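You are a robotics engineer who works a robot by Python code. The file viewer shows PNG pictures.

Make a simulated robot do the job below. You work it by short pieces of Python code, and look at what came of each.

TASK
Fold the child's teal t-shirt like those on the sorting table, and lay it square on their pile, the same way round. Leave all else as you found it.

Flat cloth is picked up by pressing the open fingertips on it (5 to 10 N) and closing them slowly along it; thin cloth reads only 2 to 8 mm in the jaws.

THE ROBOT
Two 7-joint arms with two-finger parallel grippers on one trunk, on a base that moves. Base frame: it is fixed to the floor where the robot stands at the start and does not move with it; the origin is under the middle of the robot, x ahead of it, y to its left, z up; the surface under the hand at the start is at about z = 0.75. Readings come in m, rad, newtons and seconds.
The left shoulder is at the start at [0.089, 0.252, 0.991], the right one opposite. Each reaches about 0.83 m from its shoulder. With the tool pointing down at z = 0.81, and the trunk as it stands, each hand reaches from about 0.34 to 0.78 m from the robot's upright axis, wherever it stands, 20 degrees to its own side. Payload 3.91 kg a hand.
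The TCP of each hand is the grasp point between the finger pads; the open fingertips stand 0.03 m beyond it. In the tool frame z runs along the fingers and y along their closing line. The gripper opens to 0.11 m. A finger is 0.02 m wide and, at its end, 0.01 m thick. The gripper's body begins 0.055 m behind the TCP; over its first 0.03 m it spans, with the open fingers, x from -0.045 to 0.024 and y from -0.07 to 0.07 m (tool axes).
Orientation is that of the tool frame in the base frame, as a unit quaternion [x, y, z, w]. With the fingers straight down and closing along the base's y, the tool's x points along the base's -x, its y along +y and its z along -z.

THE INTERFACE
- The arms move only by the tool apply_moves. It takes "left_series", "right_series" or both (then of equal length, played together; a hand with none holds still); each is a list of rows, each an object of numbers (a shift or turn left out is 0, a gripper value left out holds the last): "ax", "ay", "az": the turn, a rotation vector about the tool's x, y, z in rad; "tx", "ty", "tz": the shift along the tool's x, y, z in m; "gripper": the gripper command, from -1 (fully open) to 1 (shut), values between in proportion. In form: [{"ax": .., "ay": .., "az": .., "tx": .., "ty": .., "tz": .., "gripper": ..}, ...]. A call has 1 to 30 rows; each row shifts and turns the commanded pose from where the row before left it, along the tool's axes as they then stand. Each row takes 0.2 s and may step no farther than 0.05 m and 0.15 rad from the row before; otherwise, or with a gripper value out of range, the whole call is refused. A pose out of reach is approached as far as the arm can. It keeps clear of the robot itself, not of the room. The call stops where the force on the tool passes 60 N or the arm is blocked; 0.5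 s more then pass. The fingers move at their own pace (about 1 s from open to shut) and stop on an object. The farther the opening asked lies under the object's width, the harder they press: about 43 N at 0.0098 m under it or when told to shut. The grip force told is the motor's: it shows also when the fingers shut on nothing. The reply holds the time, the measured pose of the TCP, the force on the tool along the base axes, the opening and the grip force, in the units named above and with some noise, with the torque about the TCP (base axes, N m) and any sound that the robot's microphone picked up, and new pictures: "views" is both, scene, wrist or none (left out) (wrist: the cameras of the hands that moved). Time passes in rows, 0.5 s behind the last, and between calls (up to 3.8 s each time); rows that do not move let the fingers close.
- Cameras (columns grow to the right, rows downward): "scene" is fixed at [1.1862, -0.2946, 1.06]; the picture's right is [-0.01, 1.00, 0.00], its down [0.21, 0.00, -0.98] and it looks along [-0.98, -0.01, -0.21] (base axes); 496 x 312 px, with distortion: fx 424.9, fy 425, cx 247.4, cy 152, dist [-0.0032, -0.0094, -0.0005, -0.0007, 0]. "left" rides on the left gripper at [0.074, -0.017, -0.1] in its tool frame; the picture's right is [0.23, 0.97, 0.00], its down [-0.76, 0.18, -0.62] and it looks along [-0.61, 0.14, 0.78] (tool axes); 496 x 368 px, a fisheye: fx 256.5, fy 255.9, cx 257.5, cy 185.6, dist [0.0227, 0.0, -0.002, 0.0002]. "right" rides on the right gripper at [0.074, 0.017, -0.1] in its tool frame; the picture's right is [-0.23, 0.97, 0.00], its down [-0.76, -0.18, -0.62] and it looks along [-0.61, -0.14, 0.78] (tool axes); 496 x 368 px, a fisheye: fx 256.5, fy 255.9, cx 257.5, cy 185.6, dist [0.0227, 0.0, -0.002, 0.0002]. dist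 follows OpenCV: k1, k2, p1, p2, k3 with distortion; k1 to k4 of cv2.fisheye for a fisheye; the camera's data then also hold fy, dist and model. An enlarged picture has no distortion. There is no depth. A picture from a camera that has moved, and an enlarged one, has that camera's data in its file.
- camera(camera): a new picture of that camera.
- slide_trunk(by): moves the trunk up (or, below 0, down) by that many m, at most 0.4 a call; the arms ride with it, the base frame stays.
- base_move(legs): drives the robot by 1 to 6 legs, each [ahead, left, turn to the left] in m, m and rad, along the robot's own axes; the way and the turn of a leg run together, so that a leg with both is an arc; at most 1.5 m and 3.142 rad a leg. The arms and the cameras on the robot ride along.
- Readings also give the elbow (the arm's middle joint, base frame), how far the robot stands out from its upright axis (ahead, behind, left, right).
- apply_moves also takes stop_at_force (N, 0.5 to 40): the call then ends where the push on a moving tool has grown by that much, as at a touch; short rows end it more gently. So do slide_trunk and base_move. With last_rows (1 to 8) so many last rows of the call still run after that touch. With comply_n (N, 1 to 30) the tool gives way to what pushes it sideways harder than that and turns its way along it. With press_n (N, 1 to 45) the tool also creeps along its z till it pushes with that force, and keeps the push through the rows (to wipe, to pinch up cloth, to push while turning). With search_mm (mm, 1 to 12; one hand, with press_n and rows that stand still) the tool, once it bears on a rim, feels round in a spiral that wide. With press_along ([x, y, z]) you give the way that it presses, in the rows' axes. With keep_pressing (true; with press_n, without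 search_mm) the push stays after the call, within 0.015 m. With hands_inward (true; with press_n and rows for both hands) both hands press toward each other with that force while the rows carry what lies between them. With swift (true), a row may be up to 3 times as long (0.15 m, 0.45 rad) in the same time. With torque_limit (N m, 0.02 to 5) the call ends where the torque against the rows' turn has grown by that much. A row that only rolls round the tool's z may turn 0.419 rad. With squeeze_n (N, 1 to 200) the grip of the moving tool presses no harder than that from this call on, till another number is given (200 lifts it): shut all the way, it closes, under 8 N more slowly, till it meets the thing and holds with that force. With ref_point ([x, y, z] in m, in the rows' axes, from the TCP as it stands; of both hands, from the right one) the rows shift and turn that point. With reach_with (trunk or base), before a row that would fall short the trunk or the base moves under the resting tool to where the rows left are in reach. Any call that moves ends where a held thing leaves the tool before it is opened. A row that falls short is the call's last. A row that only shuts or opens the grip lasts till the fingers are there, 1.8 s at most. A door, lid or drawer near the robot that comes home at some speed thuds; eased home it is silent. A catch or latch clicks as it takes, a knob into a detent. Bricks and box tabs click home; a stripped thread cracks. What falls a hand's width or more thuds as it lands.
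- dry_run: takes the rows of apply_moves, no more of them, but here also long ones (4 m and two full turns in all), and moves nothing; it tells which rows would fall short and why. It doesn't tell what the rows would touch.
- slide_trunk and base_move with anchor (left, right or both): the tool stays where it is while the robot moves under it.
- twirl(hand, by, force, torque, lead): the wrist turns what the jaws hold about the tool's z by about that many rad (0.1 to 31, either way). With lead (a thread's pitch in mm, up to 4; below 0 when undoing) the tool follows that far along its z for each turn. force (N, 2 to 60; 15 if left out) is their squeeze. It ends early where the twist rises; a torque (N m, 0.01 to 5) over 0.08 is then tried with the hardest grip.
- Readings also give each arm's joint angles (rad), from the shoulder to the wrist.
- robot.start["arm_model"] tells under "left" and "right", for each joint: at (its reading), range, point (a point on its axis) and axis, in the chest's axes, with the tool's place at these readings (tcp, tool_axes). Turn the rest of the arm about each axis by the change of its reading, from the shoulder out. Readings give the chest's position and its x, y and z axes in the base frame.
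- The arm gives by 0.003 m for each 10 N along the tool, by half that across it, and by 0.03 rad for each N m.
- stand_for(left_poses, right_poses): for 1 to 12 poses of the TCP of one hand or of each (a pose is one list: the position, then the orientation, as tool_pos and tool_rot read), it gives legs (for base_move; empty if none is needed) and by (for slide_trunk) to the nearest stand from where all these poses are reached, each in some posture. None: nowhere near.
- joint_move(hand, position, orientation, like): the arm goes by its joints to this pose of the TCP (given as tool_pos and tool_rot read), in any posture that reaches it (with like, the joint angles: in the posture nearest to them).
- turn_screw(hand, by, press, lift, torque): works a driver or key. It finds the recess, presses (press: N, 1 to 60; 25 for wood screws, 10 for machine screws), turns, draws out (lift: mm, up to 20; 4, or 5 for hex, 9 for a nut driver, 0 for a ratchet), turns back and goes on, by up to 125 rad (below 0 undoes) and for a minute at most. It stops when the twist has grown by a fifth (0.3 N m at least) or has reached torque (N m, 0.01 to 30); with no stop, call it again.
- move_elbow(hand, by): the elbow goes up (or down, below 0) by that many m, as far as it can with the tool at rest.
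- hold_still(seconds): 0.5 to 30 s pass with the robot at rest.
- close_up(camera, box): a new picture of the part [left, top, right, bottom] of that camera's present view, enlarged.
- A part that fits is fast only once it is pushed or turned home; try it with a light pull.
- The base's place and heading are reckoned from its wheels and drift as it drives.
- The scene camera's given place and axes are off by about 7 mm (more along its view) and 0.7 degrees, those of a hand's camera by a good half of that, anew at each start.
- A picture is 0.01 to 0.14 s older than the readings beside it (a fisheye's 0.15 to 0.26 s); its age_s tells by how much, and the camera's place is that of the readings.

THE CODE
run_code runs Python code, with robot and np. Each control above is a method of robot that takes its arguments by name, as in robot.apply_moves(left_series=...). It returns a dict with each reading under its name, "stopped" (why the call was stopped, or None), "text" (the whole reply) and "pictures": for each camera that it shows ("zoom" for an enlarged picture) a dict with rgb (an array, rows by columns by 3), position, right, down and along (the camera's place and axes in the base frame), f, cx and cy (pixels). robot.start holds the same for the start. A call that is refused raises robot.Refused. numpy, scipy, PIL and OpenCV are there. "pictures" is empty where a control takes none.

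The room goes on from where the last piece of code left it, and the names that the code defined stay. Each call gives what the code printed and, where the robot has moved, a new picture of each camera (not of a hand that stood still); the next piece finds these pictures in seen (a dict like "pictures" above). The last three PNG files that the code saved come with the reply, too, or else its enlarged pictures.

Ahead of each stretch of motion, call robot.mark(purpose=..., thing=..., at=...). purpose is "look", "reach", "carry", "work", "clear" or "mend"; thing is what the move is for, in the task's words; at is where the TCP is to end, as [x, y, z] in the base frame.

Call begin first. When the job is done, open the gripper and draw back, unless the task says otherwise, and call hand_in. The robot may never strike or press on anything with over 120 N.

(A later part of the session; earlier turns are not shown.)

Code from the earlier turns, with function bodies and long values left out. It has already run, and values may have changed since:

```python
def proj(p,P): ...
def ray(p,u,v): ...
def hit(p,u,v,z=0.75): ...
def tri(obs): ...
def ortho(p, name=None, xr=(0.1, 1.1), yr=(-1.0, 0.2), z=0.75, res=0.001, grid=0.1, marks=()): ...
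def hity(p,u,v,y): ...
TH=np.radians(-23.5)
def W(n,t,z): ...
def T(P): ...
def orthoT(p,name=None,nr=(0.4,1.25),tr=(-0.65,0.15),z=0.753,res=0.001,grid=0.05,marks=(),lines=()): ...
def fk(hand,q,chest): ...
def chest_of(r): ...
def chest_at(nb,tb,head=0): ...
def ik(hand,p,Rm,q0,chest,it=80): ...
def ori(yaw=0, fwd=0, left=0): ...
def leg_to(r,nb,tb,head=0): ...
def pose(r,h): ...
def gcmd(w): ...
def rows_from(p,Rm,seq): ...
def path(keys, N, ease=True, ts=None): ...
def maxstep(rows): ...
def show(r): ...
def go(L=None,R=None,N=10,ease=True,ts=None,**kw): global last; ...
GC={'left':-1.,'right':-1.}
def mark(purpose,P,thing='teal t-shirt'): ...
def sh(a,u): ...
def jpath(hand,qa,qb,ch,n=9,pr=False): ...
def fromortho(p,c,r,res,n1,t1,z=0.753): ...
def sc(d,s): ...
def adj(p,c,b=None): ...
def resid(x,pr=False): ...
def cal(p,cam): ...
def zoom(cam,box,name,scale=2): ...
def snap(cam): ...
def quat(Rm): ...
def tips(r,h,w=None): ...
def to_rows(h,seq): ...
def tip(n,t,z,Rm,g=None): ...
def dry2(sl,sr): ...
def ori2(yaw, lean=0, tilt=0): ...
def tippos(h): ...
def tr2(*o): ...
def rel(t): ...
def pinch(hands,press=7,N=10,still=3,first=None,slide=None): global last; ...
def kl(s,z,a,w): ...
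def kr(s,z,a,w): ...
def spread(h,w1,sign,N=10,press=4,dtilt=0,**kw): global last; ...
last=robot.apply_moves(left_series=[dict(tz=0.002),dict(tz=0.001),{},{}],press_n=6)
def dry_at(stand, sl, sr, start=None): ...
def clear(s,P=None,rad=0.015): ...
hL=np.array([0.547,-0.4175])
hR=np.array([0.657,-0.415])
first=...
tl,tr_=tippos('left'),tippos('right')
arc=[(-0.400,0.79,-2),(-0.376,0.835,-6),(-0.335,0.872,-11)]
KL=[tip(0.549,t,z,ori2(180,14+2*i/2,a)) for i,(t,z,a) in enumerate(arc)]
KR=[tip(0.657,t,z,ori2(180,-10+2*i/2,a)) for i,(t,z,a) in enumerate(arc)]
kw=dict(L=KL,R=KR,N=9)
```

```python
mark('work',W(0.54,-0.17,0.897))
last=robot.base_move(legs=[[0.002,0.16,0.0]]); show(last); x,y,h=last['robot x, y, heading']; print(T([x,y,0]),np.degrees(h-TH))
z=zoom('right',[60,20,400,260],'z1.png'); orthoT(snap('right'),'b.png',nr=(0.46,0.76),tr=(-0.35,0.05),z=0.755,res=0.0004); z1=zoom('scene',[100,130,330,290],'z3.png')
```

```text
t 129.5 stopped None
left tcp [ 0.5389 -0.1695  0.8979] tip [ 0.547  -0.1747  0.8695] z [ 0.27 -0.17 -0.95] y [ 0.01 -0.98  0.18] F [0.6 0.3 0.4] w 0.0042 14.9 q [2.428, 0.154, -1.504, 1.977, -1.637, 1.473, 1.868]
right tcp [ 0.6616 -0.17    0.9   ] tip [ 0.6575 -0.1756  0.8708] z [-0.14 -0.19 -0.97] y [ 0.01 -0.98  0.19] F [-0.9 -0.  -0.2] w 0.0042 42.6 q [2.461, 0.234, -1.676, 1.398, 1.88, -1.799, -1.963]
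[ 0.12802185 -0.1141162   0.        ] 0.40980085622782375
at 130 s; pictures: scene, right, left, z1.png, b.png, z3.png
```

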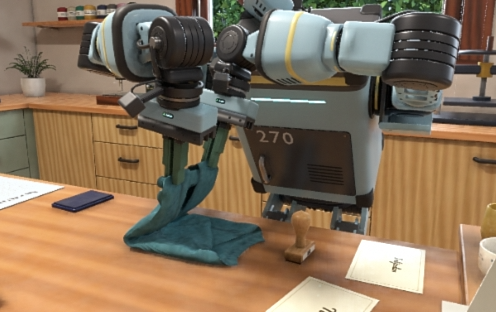

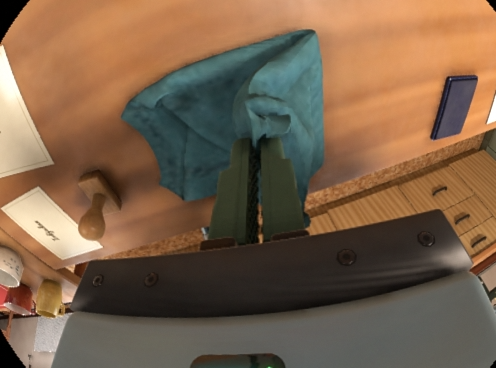

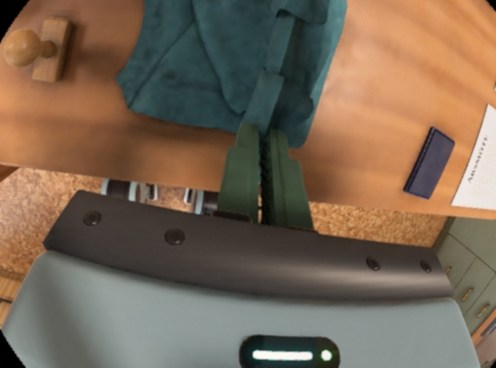

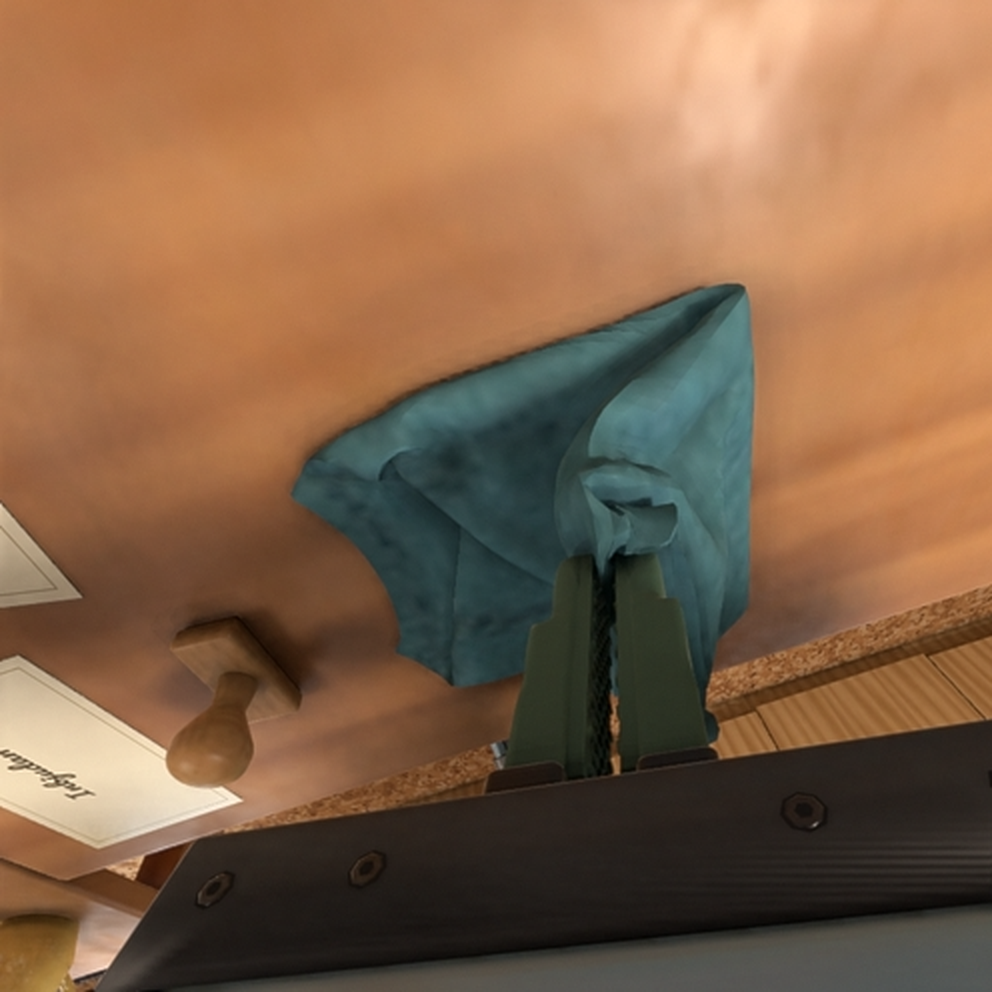

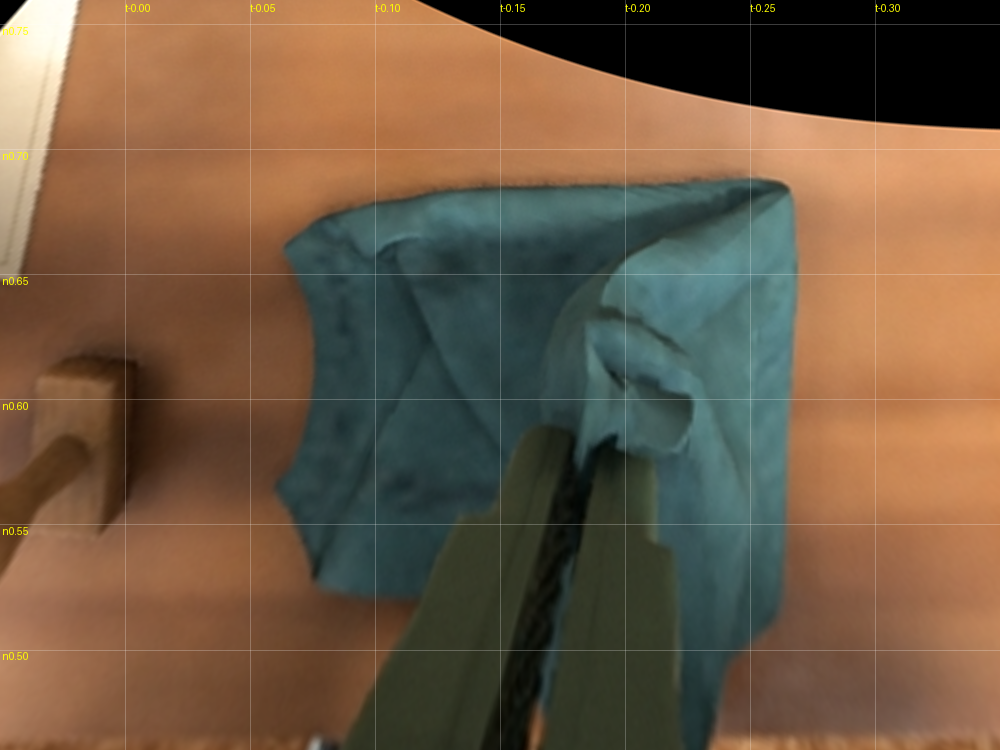

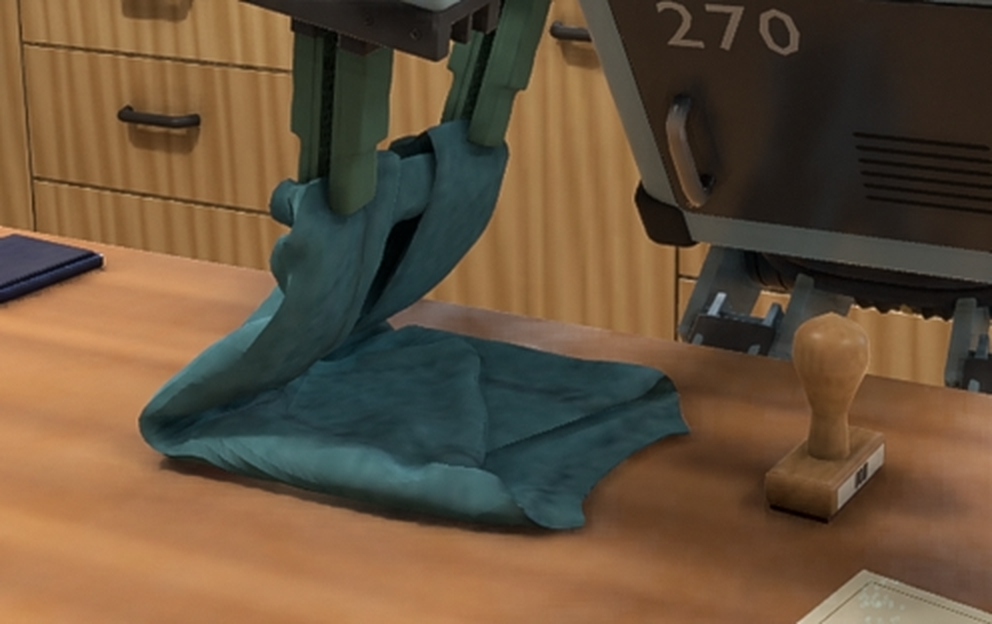

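```python
arc=[(-0.147,0.835,-18),(-0.128,0.80,-26),(-0.120,0.779,-33)]
KL=[tip(0.551,t,z,ori2(180,17+i,a)) for i,(t,z,a) in enumerate(arc)]
KR=[tip(0.659,t,z,ori2(180,-7+i,a)) for i,(t,z,a) in enumerate(arc)]
print([clear(k) for k in KL])
mark('work',KL[-1][0])
kw=dict(L=KL,R=KR,N=9)
go(dry=True,**kw); go(**kw)
z=zoom('right',[130,20,400,240],'z1.png'); orthoT(snap('right'),'b.png',nr=(0.46,0.76),tr=(-0.35,0.05),z=0.757,res=0.0004); z1=zoom('scene',[100,160,330,290],'z3.png')
```

```text
[np.float64(0.1), np.float64(0.05), np.float64(0.03)]
every row is in reach
t 132.2 stopped None
left tcp [ 0.5407 -0.1067  0.8016] tip [ 0.5504 -0.122   0.7778] z [ 0.32 -0.51 -0.79] y [-0.   -0.84  0.54] F [0.2 0.6 0.2] w 0.0041 14.4 q [2.105, 0.569, -1.623, 2.321, -2.178, 1.087, 1.965]
right tcp [ 0.6623 -0.1051  0.8026] tip [ 0.6598 -0.1214  0.7775] z [-0.08 -0.54 -0.84] y [-0.01 -0.84  0.54] F [-0.3  0.1  0. ] w 0.0041 42.9 q [2.356, -0.195, -1.946, 1.042, 1.777, -1.871, -1.941]
  > left joints allow a turn about the tool's z of: [6.109, -1.92]
  > right joints allow a turn about the tool's z of: [0.0, -1.047]
at 132 s; pictures: scene, right, left, z1.png, b.png, z3.png
```

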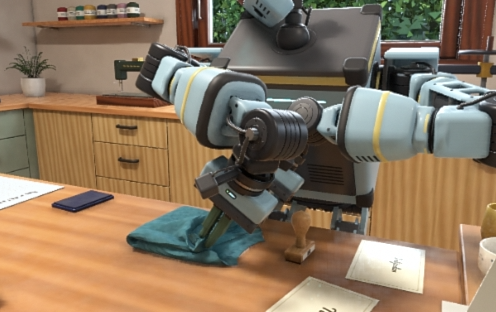

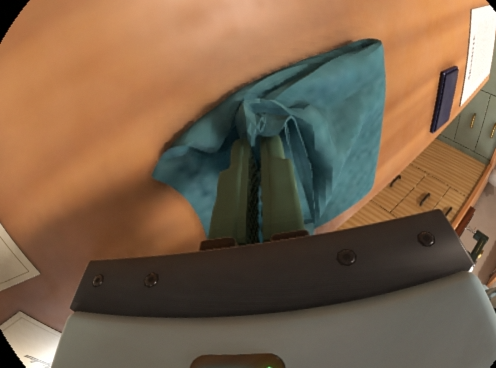

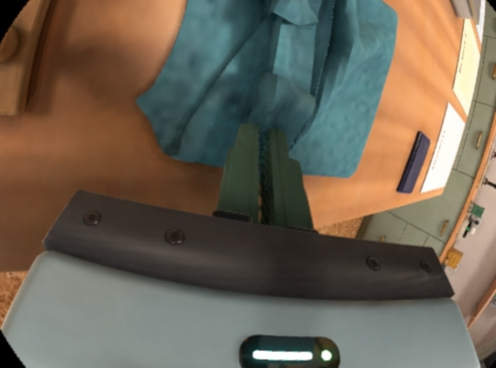

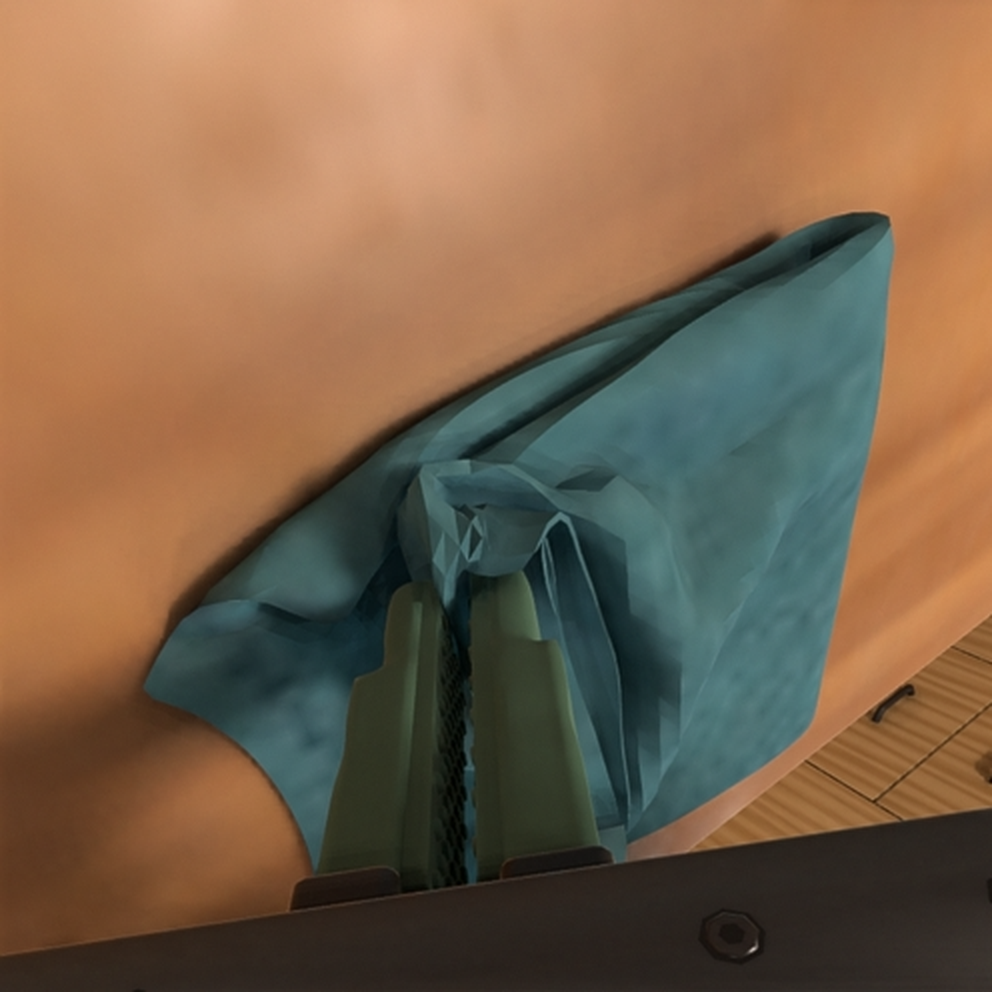

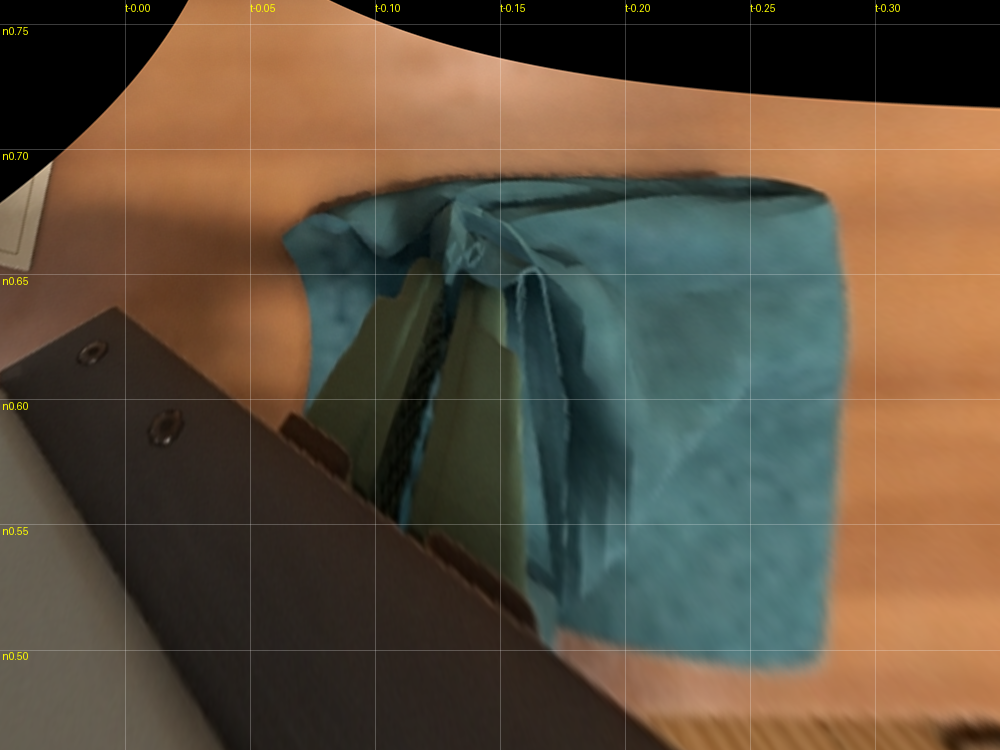

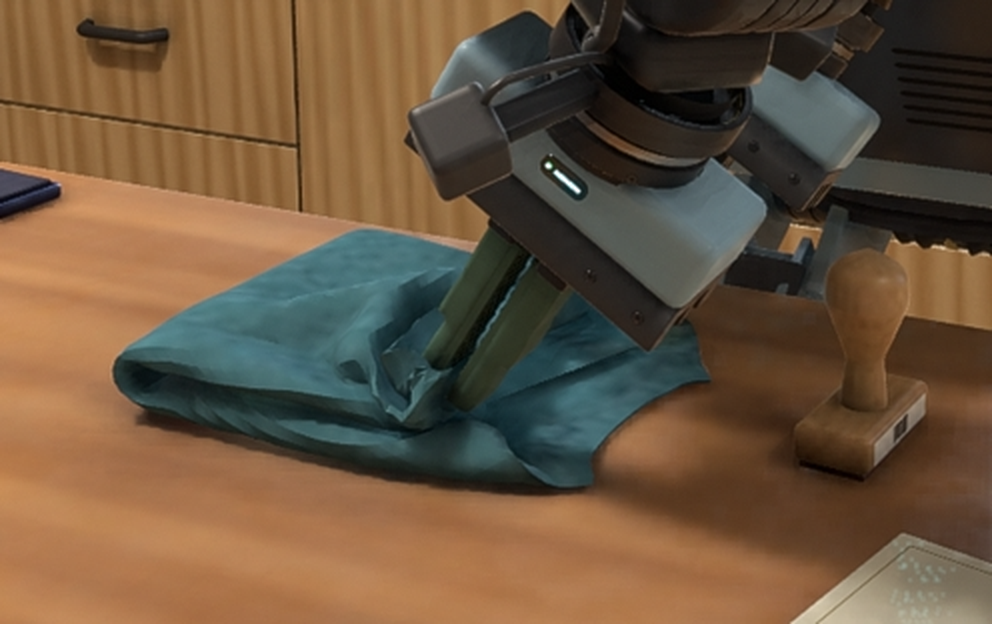

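```python
print(tr2((z,889,222),(z1,114,370)),tr2((z,146,686),(z1,590,486)))
zl=zoom('left',[120,0,410,220],'z2.png')
print(T(hit(zl,850/2,700/2,0.765)))
```

```text
(array([ 0.6873, -0.2556,  0.7694]), [array([-7.8,  1. ]), array([-1.9, -3.8])]) (array([ 0.6598, -0.0632,  0.7476]), [array([ 0.3, -0.6]), array([ 0.3, -0.1])])
[ 0.54734916 -0.39220205  0.765     ]
at 132 s; pictures: z2.png
```

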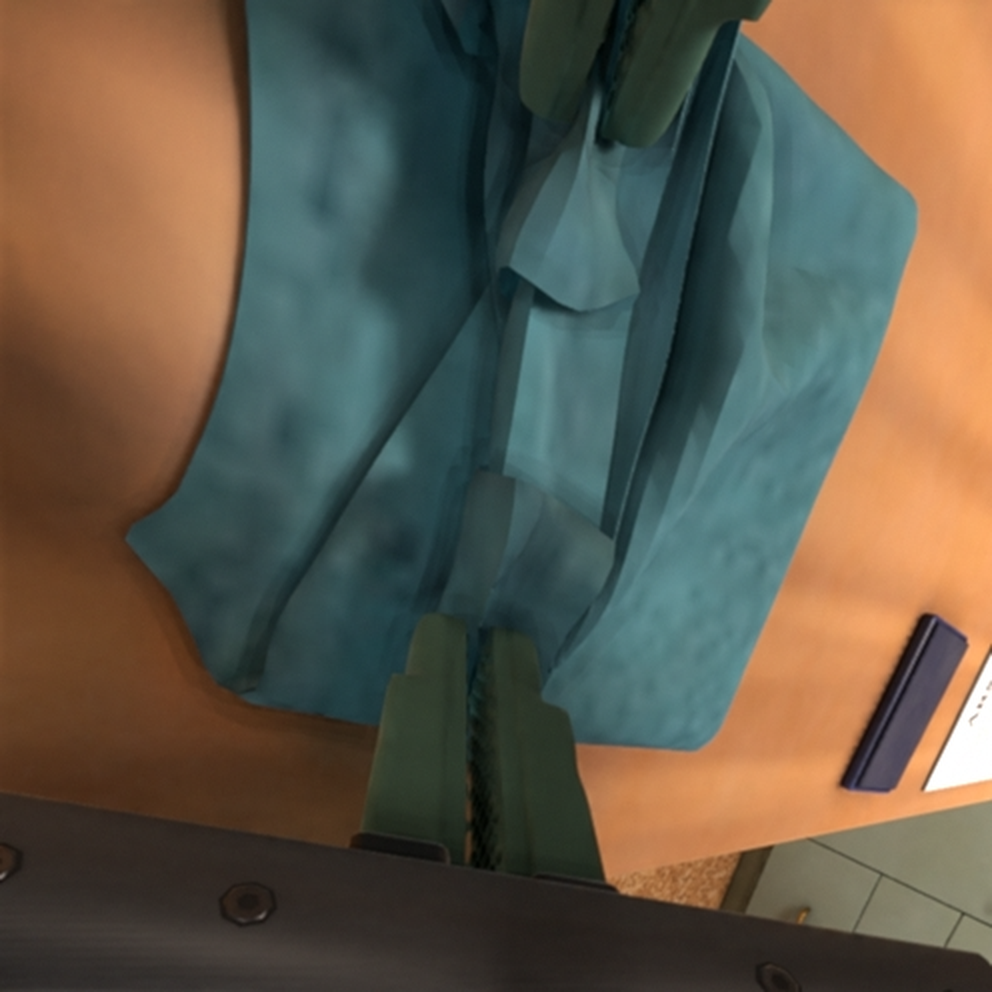

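```python
arc=[(-0.115,0.779,-33,0.004),(-0.112,0.783,-32,0.016),(-0.104,0.796,-27,0.02),(-0.115,0.85,-5,0.02)]
KL=[tip(0.551,t,z,ori2(180,l,a),gcmd(w) if i else 1.0) for i,((t,z,a,w),l) in enumerate(zip(arc,(19,19,18,14)))]
KR=[tip(0.659,t,z,ori2(180,l,a),gcmd(w) if i else 1.0) for i,((t,z,a,w),l) in enumerate(zip(arc,(-5,-5,-6,-10)))]
print([clear(k) for k in KL])
mark('clear',KL[-1][0])
kw=dict(L=KL,R=KR,N=11,ts=[0,2,4,6,11],ease=False)
go(dry=True,**kw); go(**kw)
z=zoom('right',[130,20,400,240],'z1.png'); zl=zoom('left',[130,0,410,220],'z2.png'); z1=zoom('scene',[110,185,290,290],'z3.png')
```

```text
[np.float64(0.027), np.float64(0.027), np.float64(0.035), np.float64(0.095)]
every row is in reach
t 135.2 stopped None
left tcp [ 0.5458 -0.1111  0.8814] tip [ 0.5531 -0.1137  0.8524] z [ 0.25 -0.09 -0.97] y [-0.   -1.    0.09] F [0.3 0.3 0.2] w 0.0201 0.1 q [2.442, 0.291, -1.562, 2.068, -1.592, 1.492, 1.787]
right tcp [ 0.6625 -0.1131  0.8804] tip [ 0.6572 -0.1156  0.851 ] z [-0.18 -0.09 -0.98] y [-0.   -1.    0.09] F [ 0.8 -0.2 -0.2] w 0.0198 0.0 q [2.423, 0.106, -1.677, 1.253, 1.936, -1.714, -1.977]
  > left joints allow a turn about the tool's z of: [4.712, -1.222]
  > right joints allow a turn about the tool's z of: [5.411, -1.047]
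at 135 s; pictures: scene, right, left, z1.png, z2.png, z3.png
```

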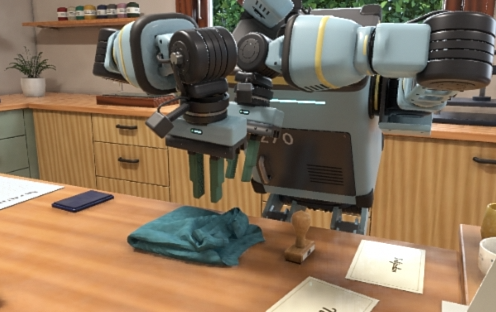

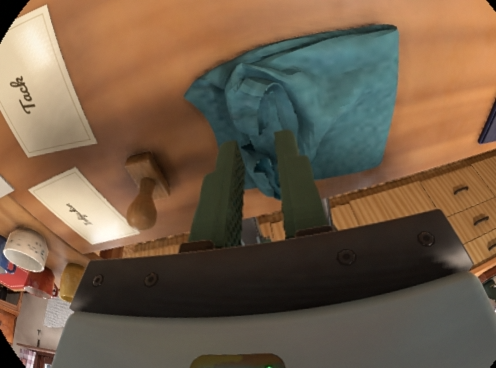

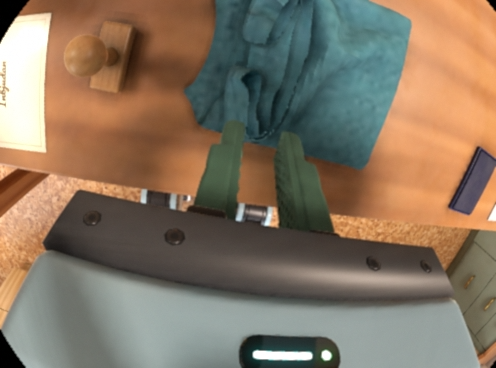

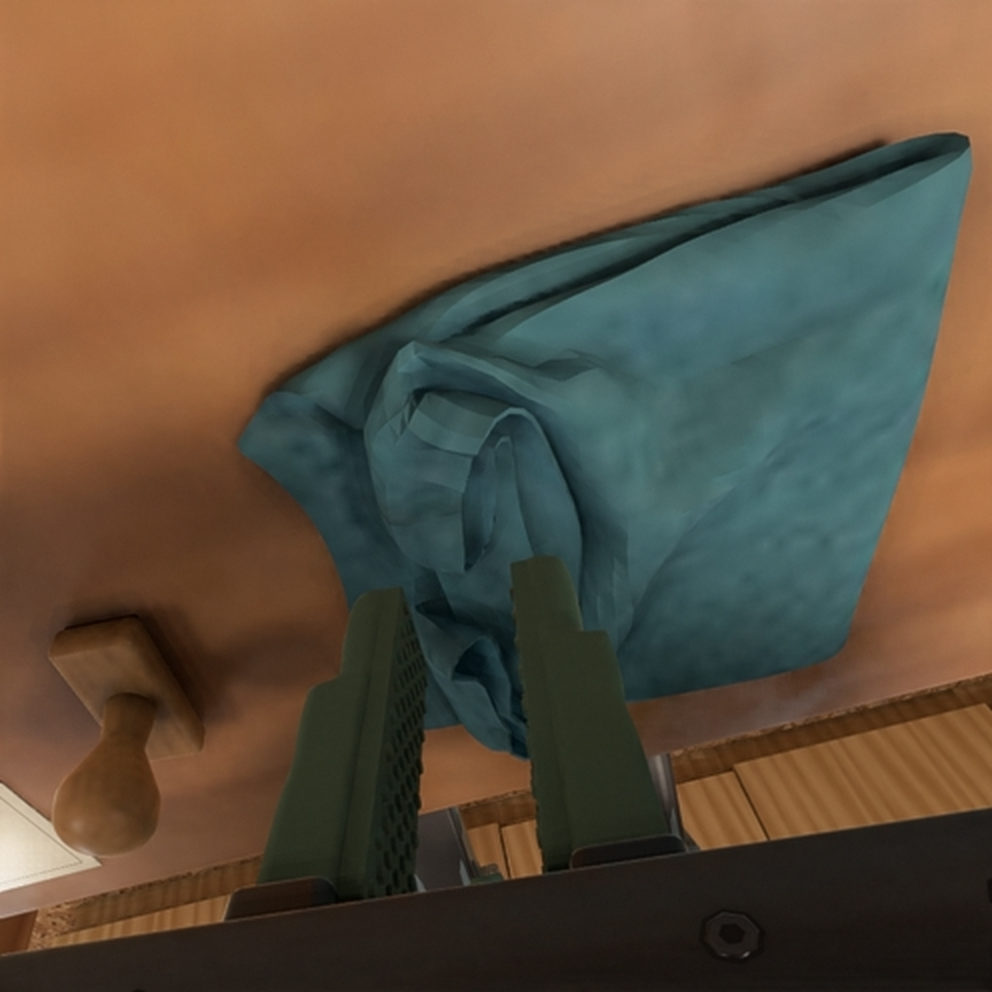

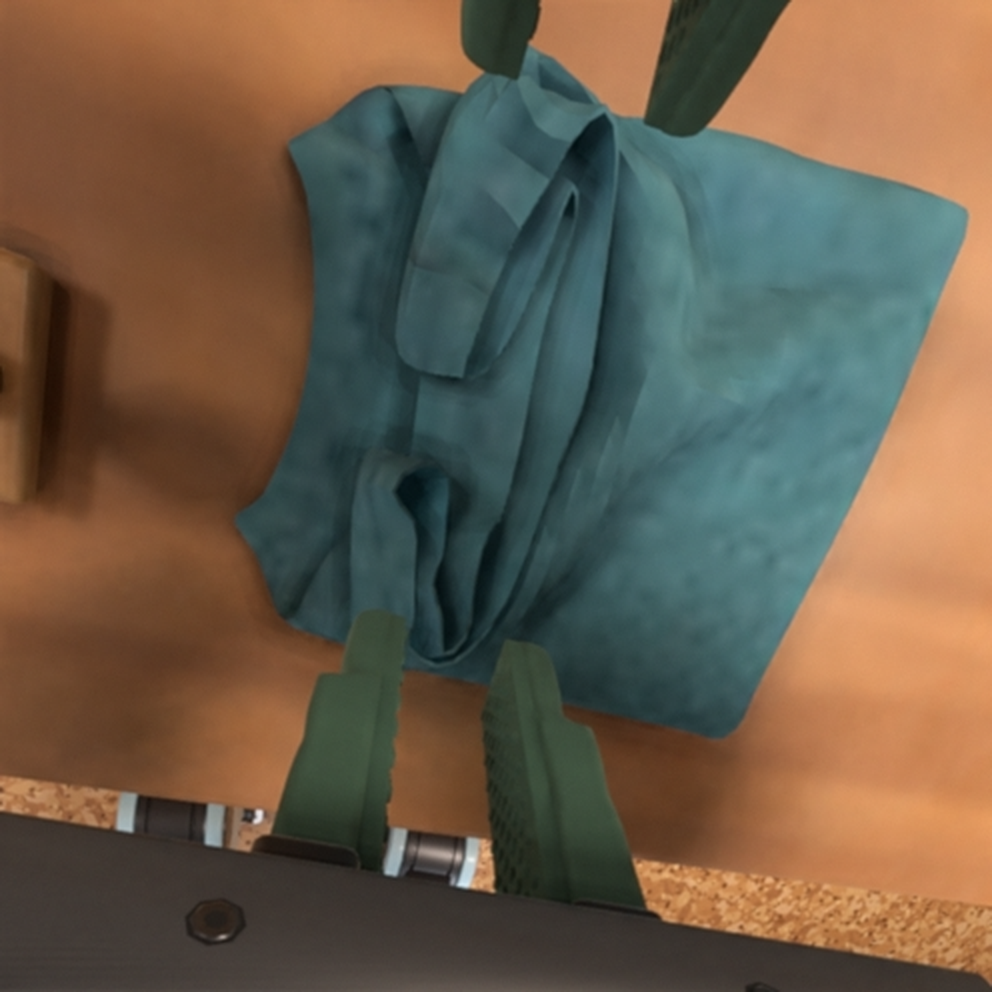

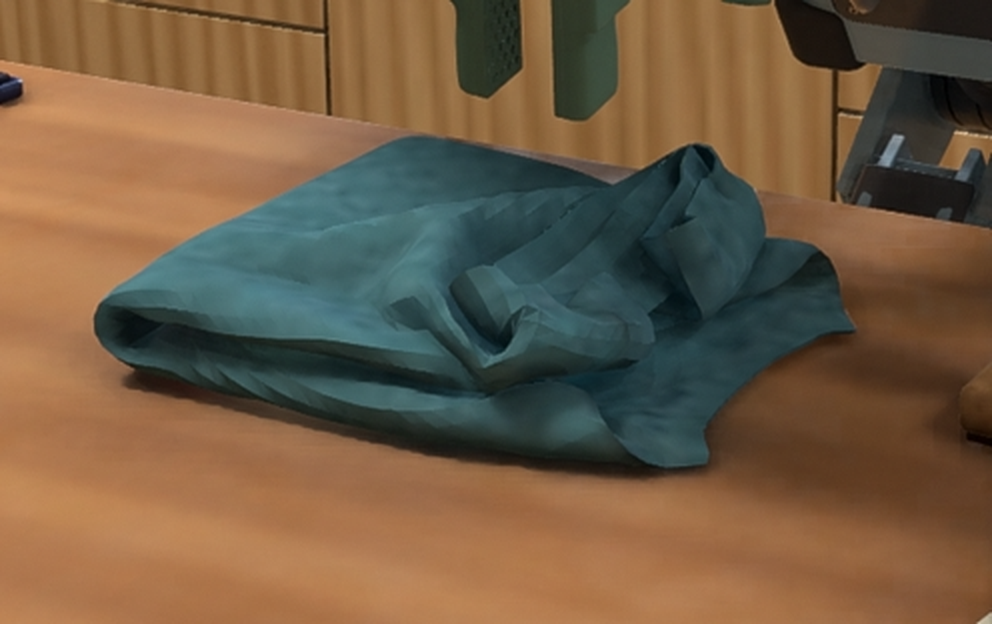

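```python
orthoT(zl,'a.png',nr=(0.48,0.72),tr=(-0.3,-0.02),z=0.768,res=0.0003)
sL=np.array([0.555,-0.192]); sR=np.array([0.657,-0.195])
mark('mend',W(*sL,0.795))
kw=dict(L=[tip(sL[0],sL[1]+0.008,0.815,ori2(180,14,0),gcmd(0.004)),tip(*sL,0.771,ori2(180,14,1.5),gcmd(0.002))],R=[tip(sR[0],sR[1]+0.008,0.815,ori2(180,-11,0),gcmd(0.004)),tip(*sR,0.771,ori2(180,-11,1.5),gcmd(0.002))],N=8,ts=[0,0.6,1])
go(dry=True,**kw); go(**kw)
rows=[dict(tz=0.002),dict(tz=0.002),{},{}]
last=robot.apply_moves(left_series=rows,right_series=rows,press_n=5); show(last)
z=zoom('right',[80,40,380,260],'z1.png'); zl=zoom('left',[60,0,380,240],'z2.png')
```

```text
every row is in reach
t 137.6 stopped None
left tcp [ 0.5474 -0.1943  0.7976] tip [ 0.5545 -0.1935  0.7685] z [ 0.24  0.03 -0.97] y [ 0.   -1.   -0.03] F [-0.   0.5  0.3] w 0.0023 0.0 q [2.328, -0.033, -1.716, 1.787, -1.702, 1.482, 1.82]
right tcp [ 0.6635 -0.1959  0.7999] tip [ 0.6578 -0.1952  0.7705] z [-0.19  0.02 -0.98] y [ 0.   -1.   -0.02] F [-0.1 -0.3 -0.3] w 0.002 0.1 q [2.286, 0.394, -1.719, 1.501, 1.84, -1.529, -2.053]
  > left joints allow a turn about the tool's z of: [4.712, -1.396]
  > right joints allow a turn about the tool's z of: [5.411, -0.873]
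t 138.7 stopped None
left tcp [ 0.5504 -0.1934  0.7907] tip [ 0.5574 -0.1926  0.7616] z [ 0.24  0.03 -0.97] y [ 0.   -1.   -0.03] F [-1.2  0.2  2.6] w 0.0023 0.0 q [2.316, -0.033, -1.728, 1.782, -1.717, 1.471, 1.817]
right tcp [ 0.6618 -0.1947  0.7912] tip [ 0.6562 -0.1941  0.7617] z [-0.19  0.02 -0.98] y [ 0.   -1.   -0.02] F [0.8 0.4 3.6] w 0.002 0.3 q [2.271, 0.394, -1.723, 1.506, 1.826, -1.518, -2.049]
  > left joints allow a turn about the tool's z of: [4.712, -1.396]
  > right joints allow a turn about the tool's z of: [5.411, -0.873]
at 139 s; pictures: scene, right, left, a.png, z1.png, z2.png
```

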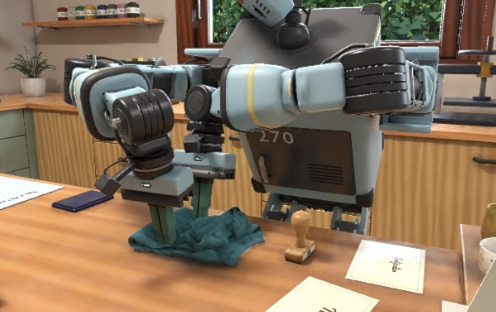

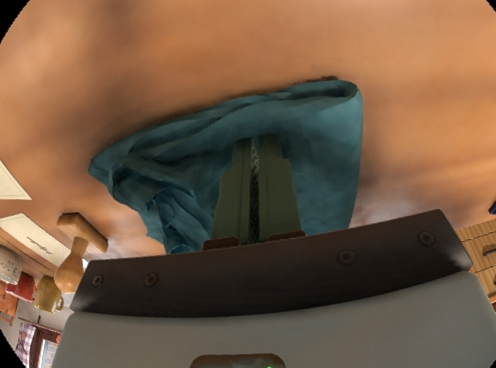

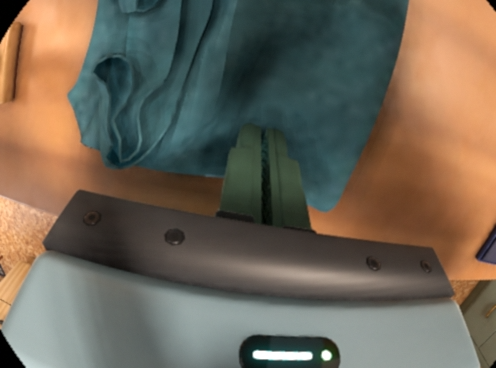

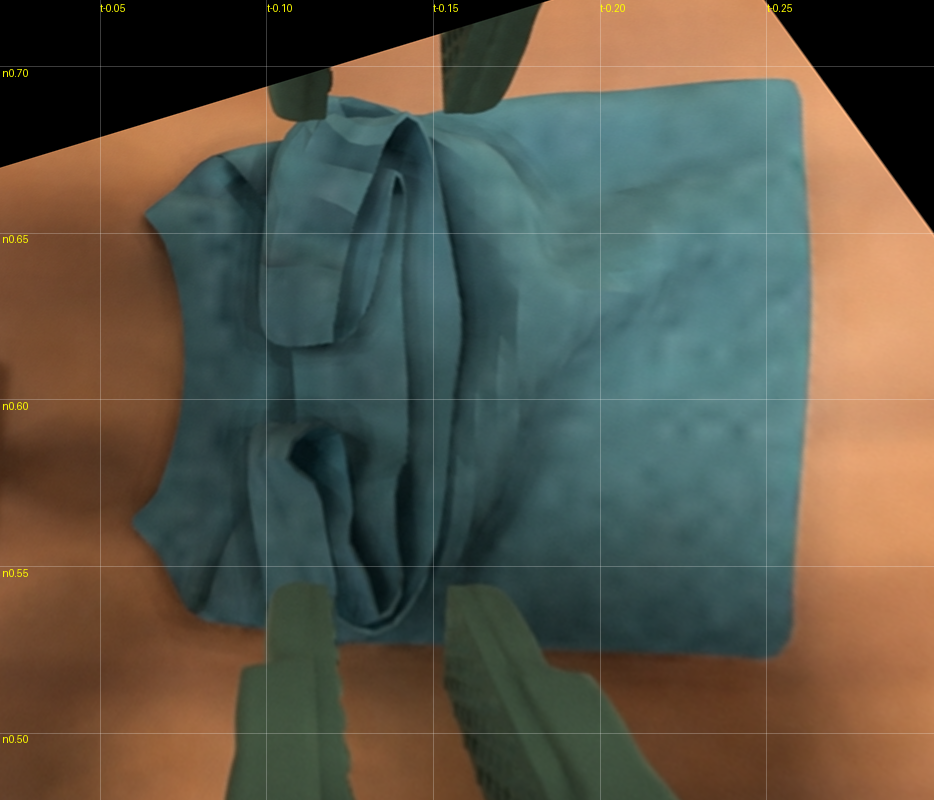

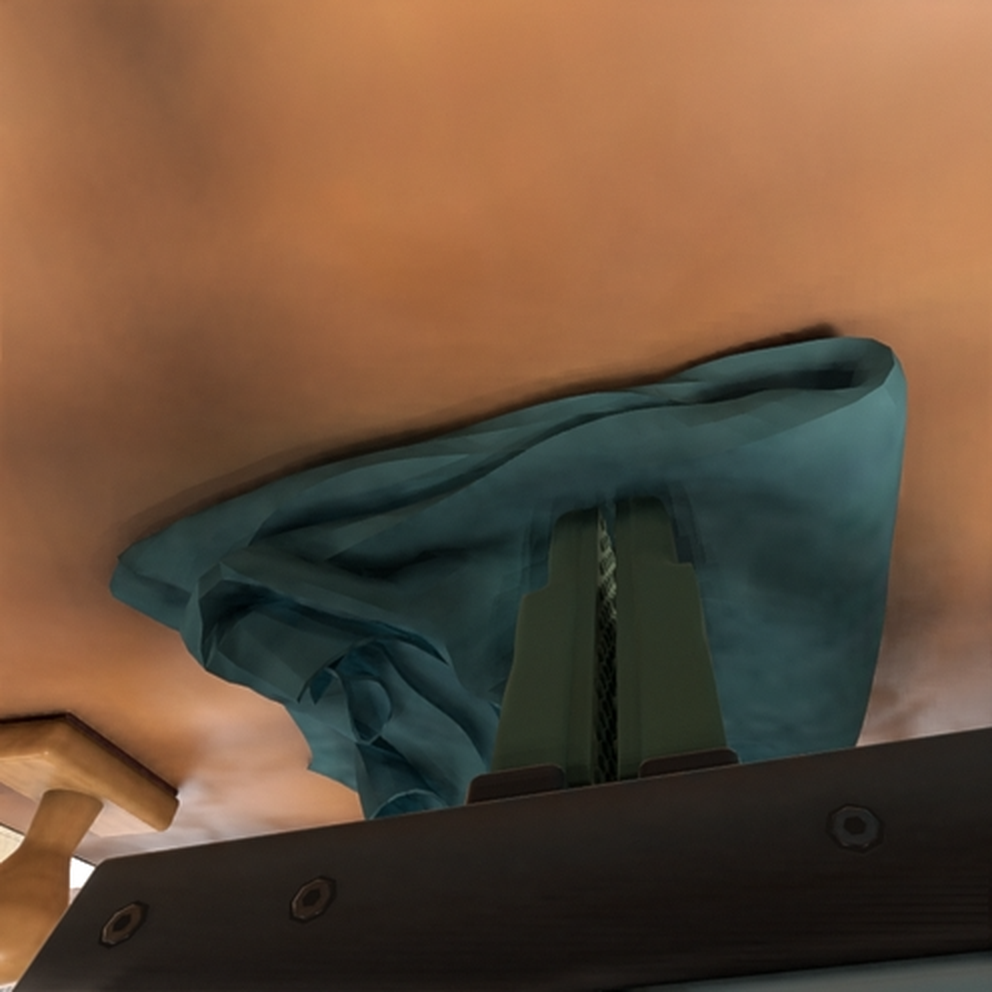

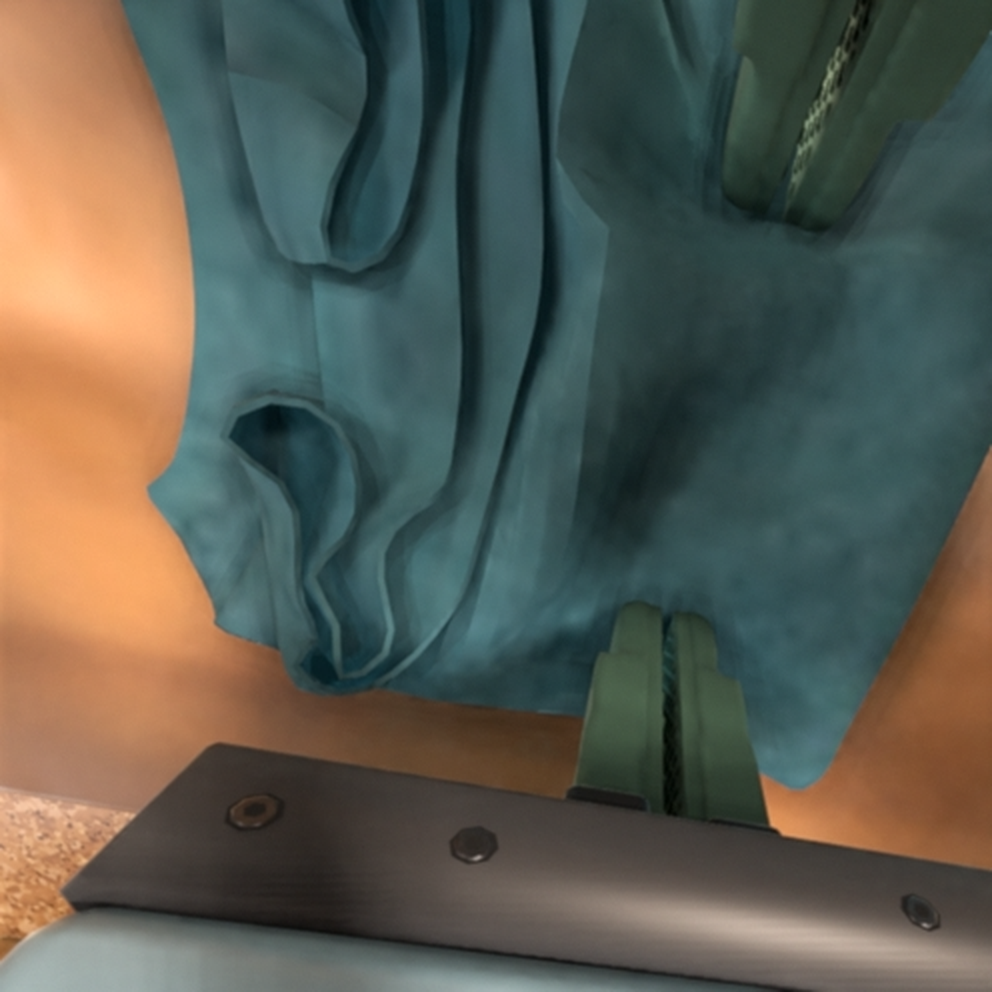

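```python
def spread2(w1,sign,N=10,press=5,dtilt=0):
    global last
    a={}
    for h in('left','right'):
        w0=(1-GC[h])*0.055
        a[h+'_series']=[dict(gripper=gcmd(w),ty=float(sign*(w1-w0)/2/N),ax=float(np.radians(dtilt)/N)) for w in np.linspace(w0,w1,N+1)[1:]]; GC[h]=gcmd(w1)
    last=robot.apply_moves(**a,press_n=press); show(last); print('torque',T(last['left_wrist_torque']).round(3),T(last['right_wrist_torque']).round(3))
spread2(0.075,-1,N=13)
z=zoom('right',[80,40,400,260],'z1.png'); zl=zoom('left',[80,0,400,240],'z2.png'); z1=zoom('scene',[110,185,290,290],'z3.png')
```

```text
t 141.8 stopped None
left tcp [ 0.5506 -0.1581  0.7904] tip [ 0.5577 -0.1574  0.7613] z [ 0.24  0.02 -0.97] y [ 0.   -1.   -0.02] F [ 0.8 -1.7  4.5] w 0.0754 0.0 q [2.318, 0.073, -1.735, 1.894, -1.737, 1.464, 1.826]
right tcp [ 0.661  -0.1607  0.7911] tip [ 0.6554 -0.1599  0.7616] z [-0.19  0.02 -0.98] y [-0.   -1.   -0.02] F [-0.3 -1.9  5.9] w 0.0745 0.1 q [2.255, 0.304, -1.703, 1.447, 1.819, -1.52, -2.009]
  > left joints allow a turn about the tool's z of: [4.712, -1.396]
  > right joints allow a turn about the tool's z of: [5.411, -0.873]
torque [-0.177  0.032  0.03 ] [-0.163 -0.027 -0.04 ]
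at 142 s; pictures: scene, right, left, z1.png, z2.png, z3.png
```

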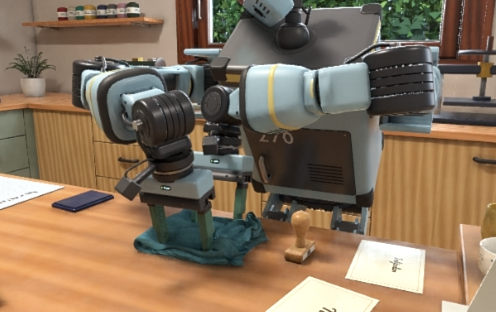

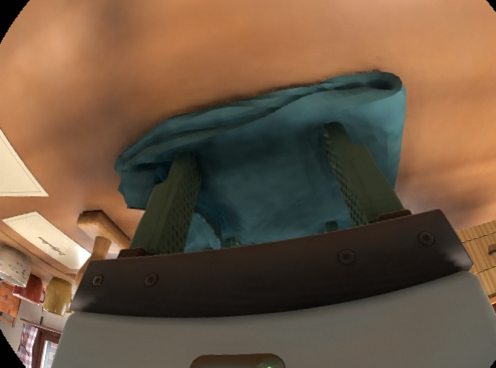

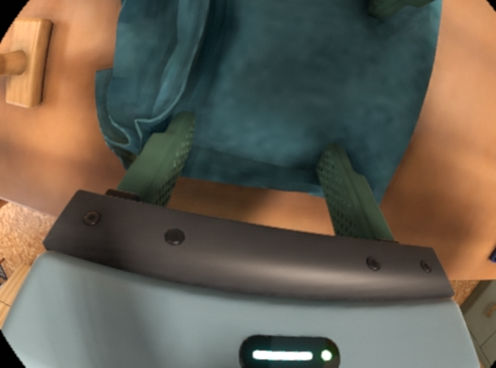

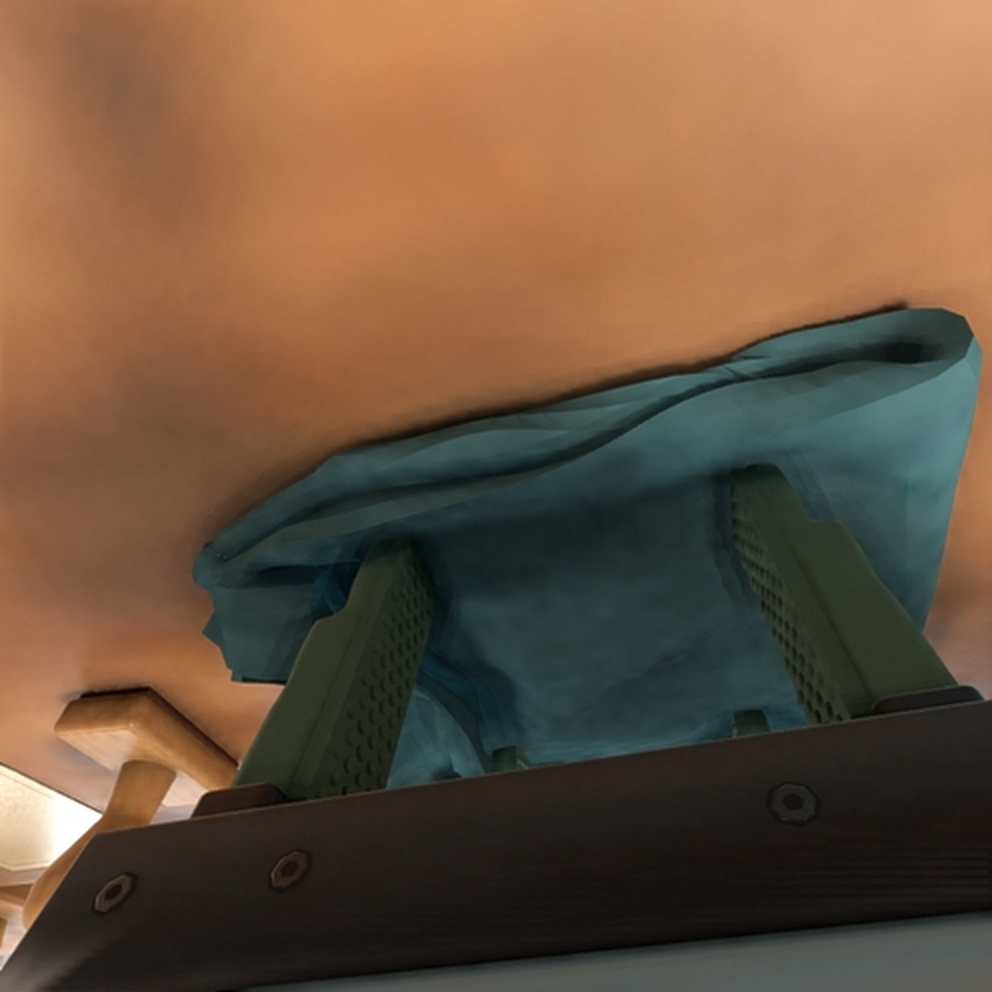

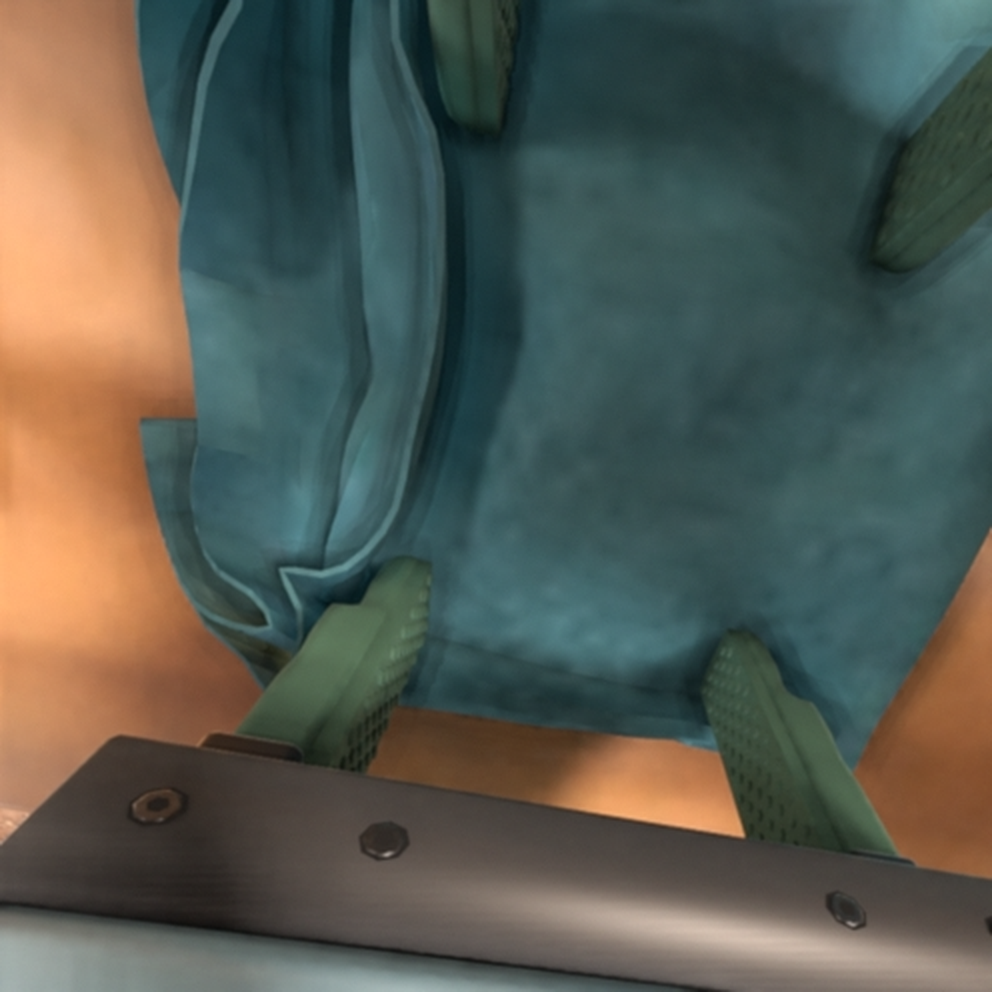

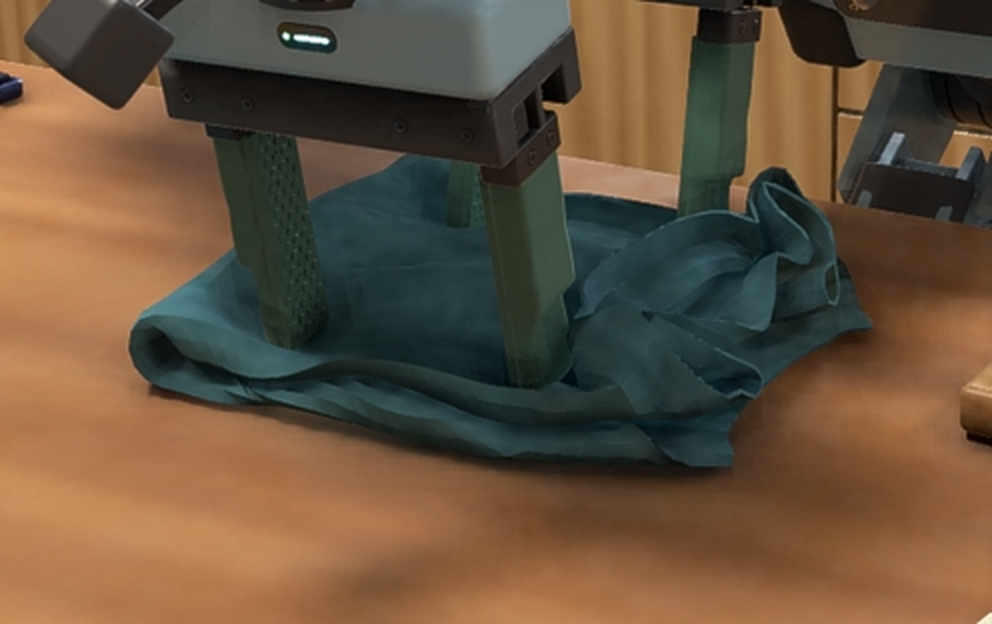

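```python
spread2(0.11,-1,N=7,dtilt=-0.5)
z=zoom('right',[80,40,420,260],'z1.png'); zl=zoom('left',[80,0,420,240],'z2.png'); z1=zoom('scene',[110,185,290,290],'z3.png')
```

```text
t 143.9 stopped None
left tcp [ 0.5504 -0.1395  0.791 ] tip [ 0.5575 -0.1391  0.7619] z [ 0.24  0.01 -0.97] y [ 0.01 -1.   -0.01] F [ 0.1 -1.9  3.6] w 0.1099 0.2 q [2.318, 0.131, -1.737, 1.95, -1.747, 1.459, 1.831]
right tcp [ 0.6609 -0.1427  0.7898] tip [ 0.6552 -0.1424  0.7604] z [-0.19  0.01 -0.98] y [-0.   -1.   -0.01] F [-0.6 -1.9  4.8] w 0.1103 0.1 q [2.25, 0.246, -1.698, 1.4, 1.819, -1.536, -1.997]
  > left joints allow a turn about the tool's z of: [4.712, -1.396]
  > right joints allow a turn about the tool's z of: [5.411, -0.873]
torque [-0.197  0.002 -0.01 ] [-0.202 -0.012 -0.02 ]
at 144 s; pictures: scene, right, left, z1.png, z2.png, z3.png
```

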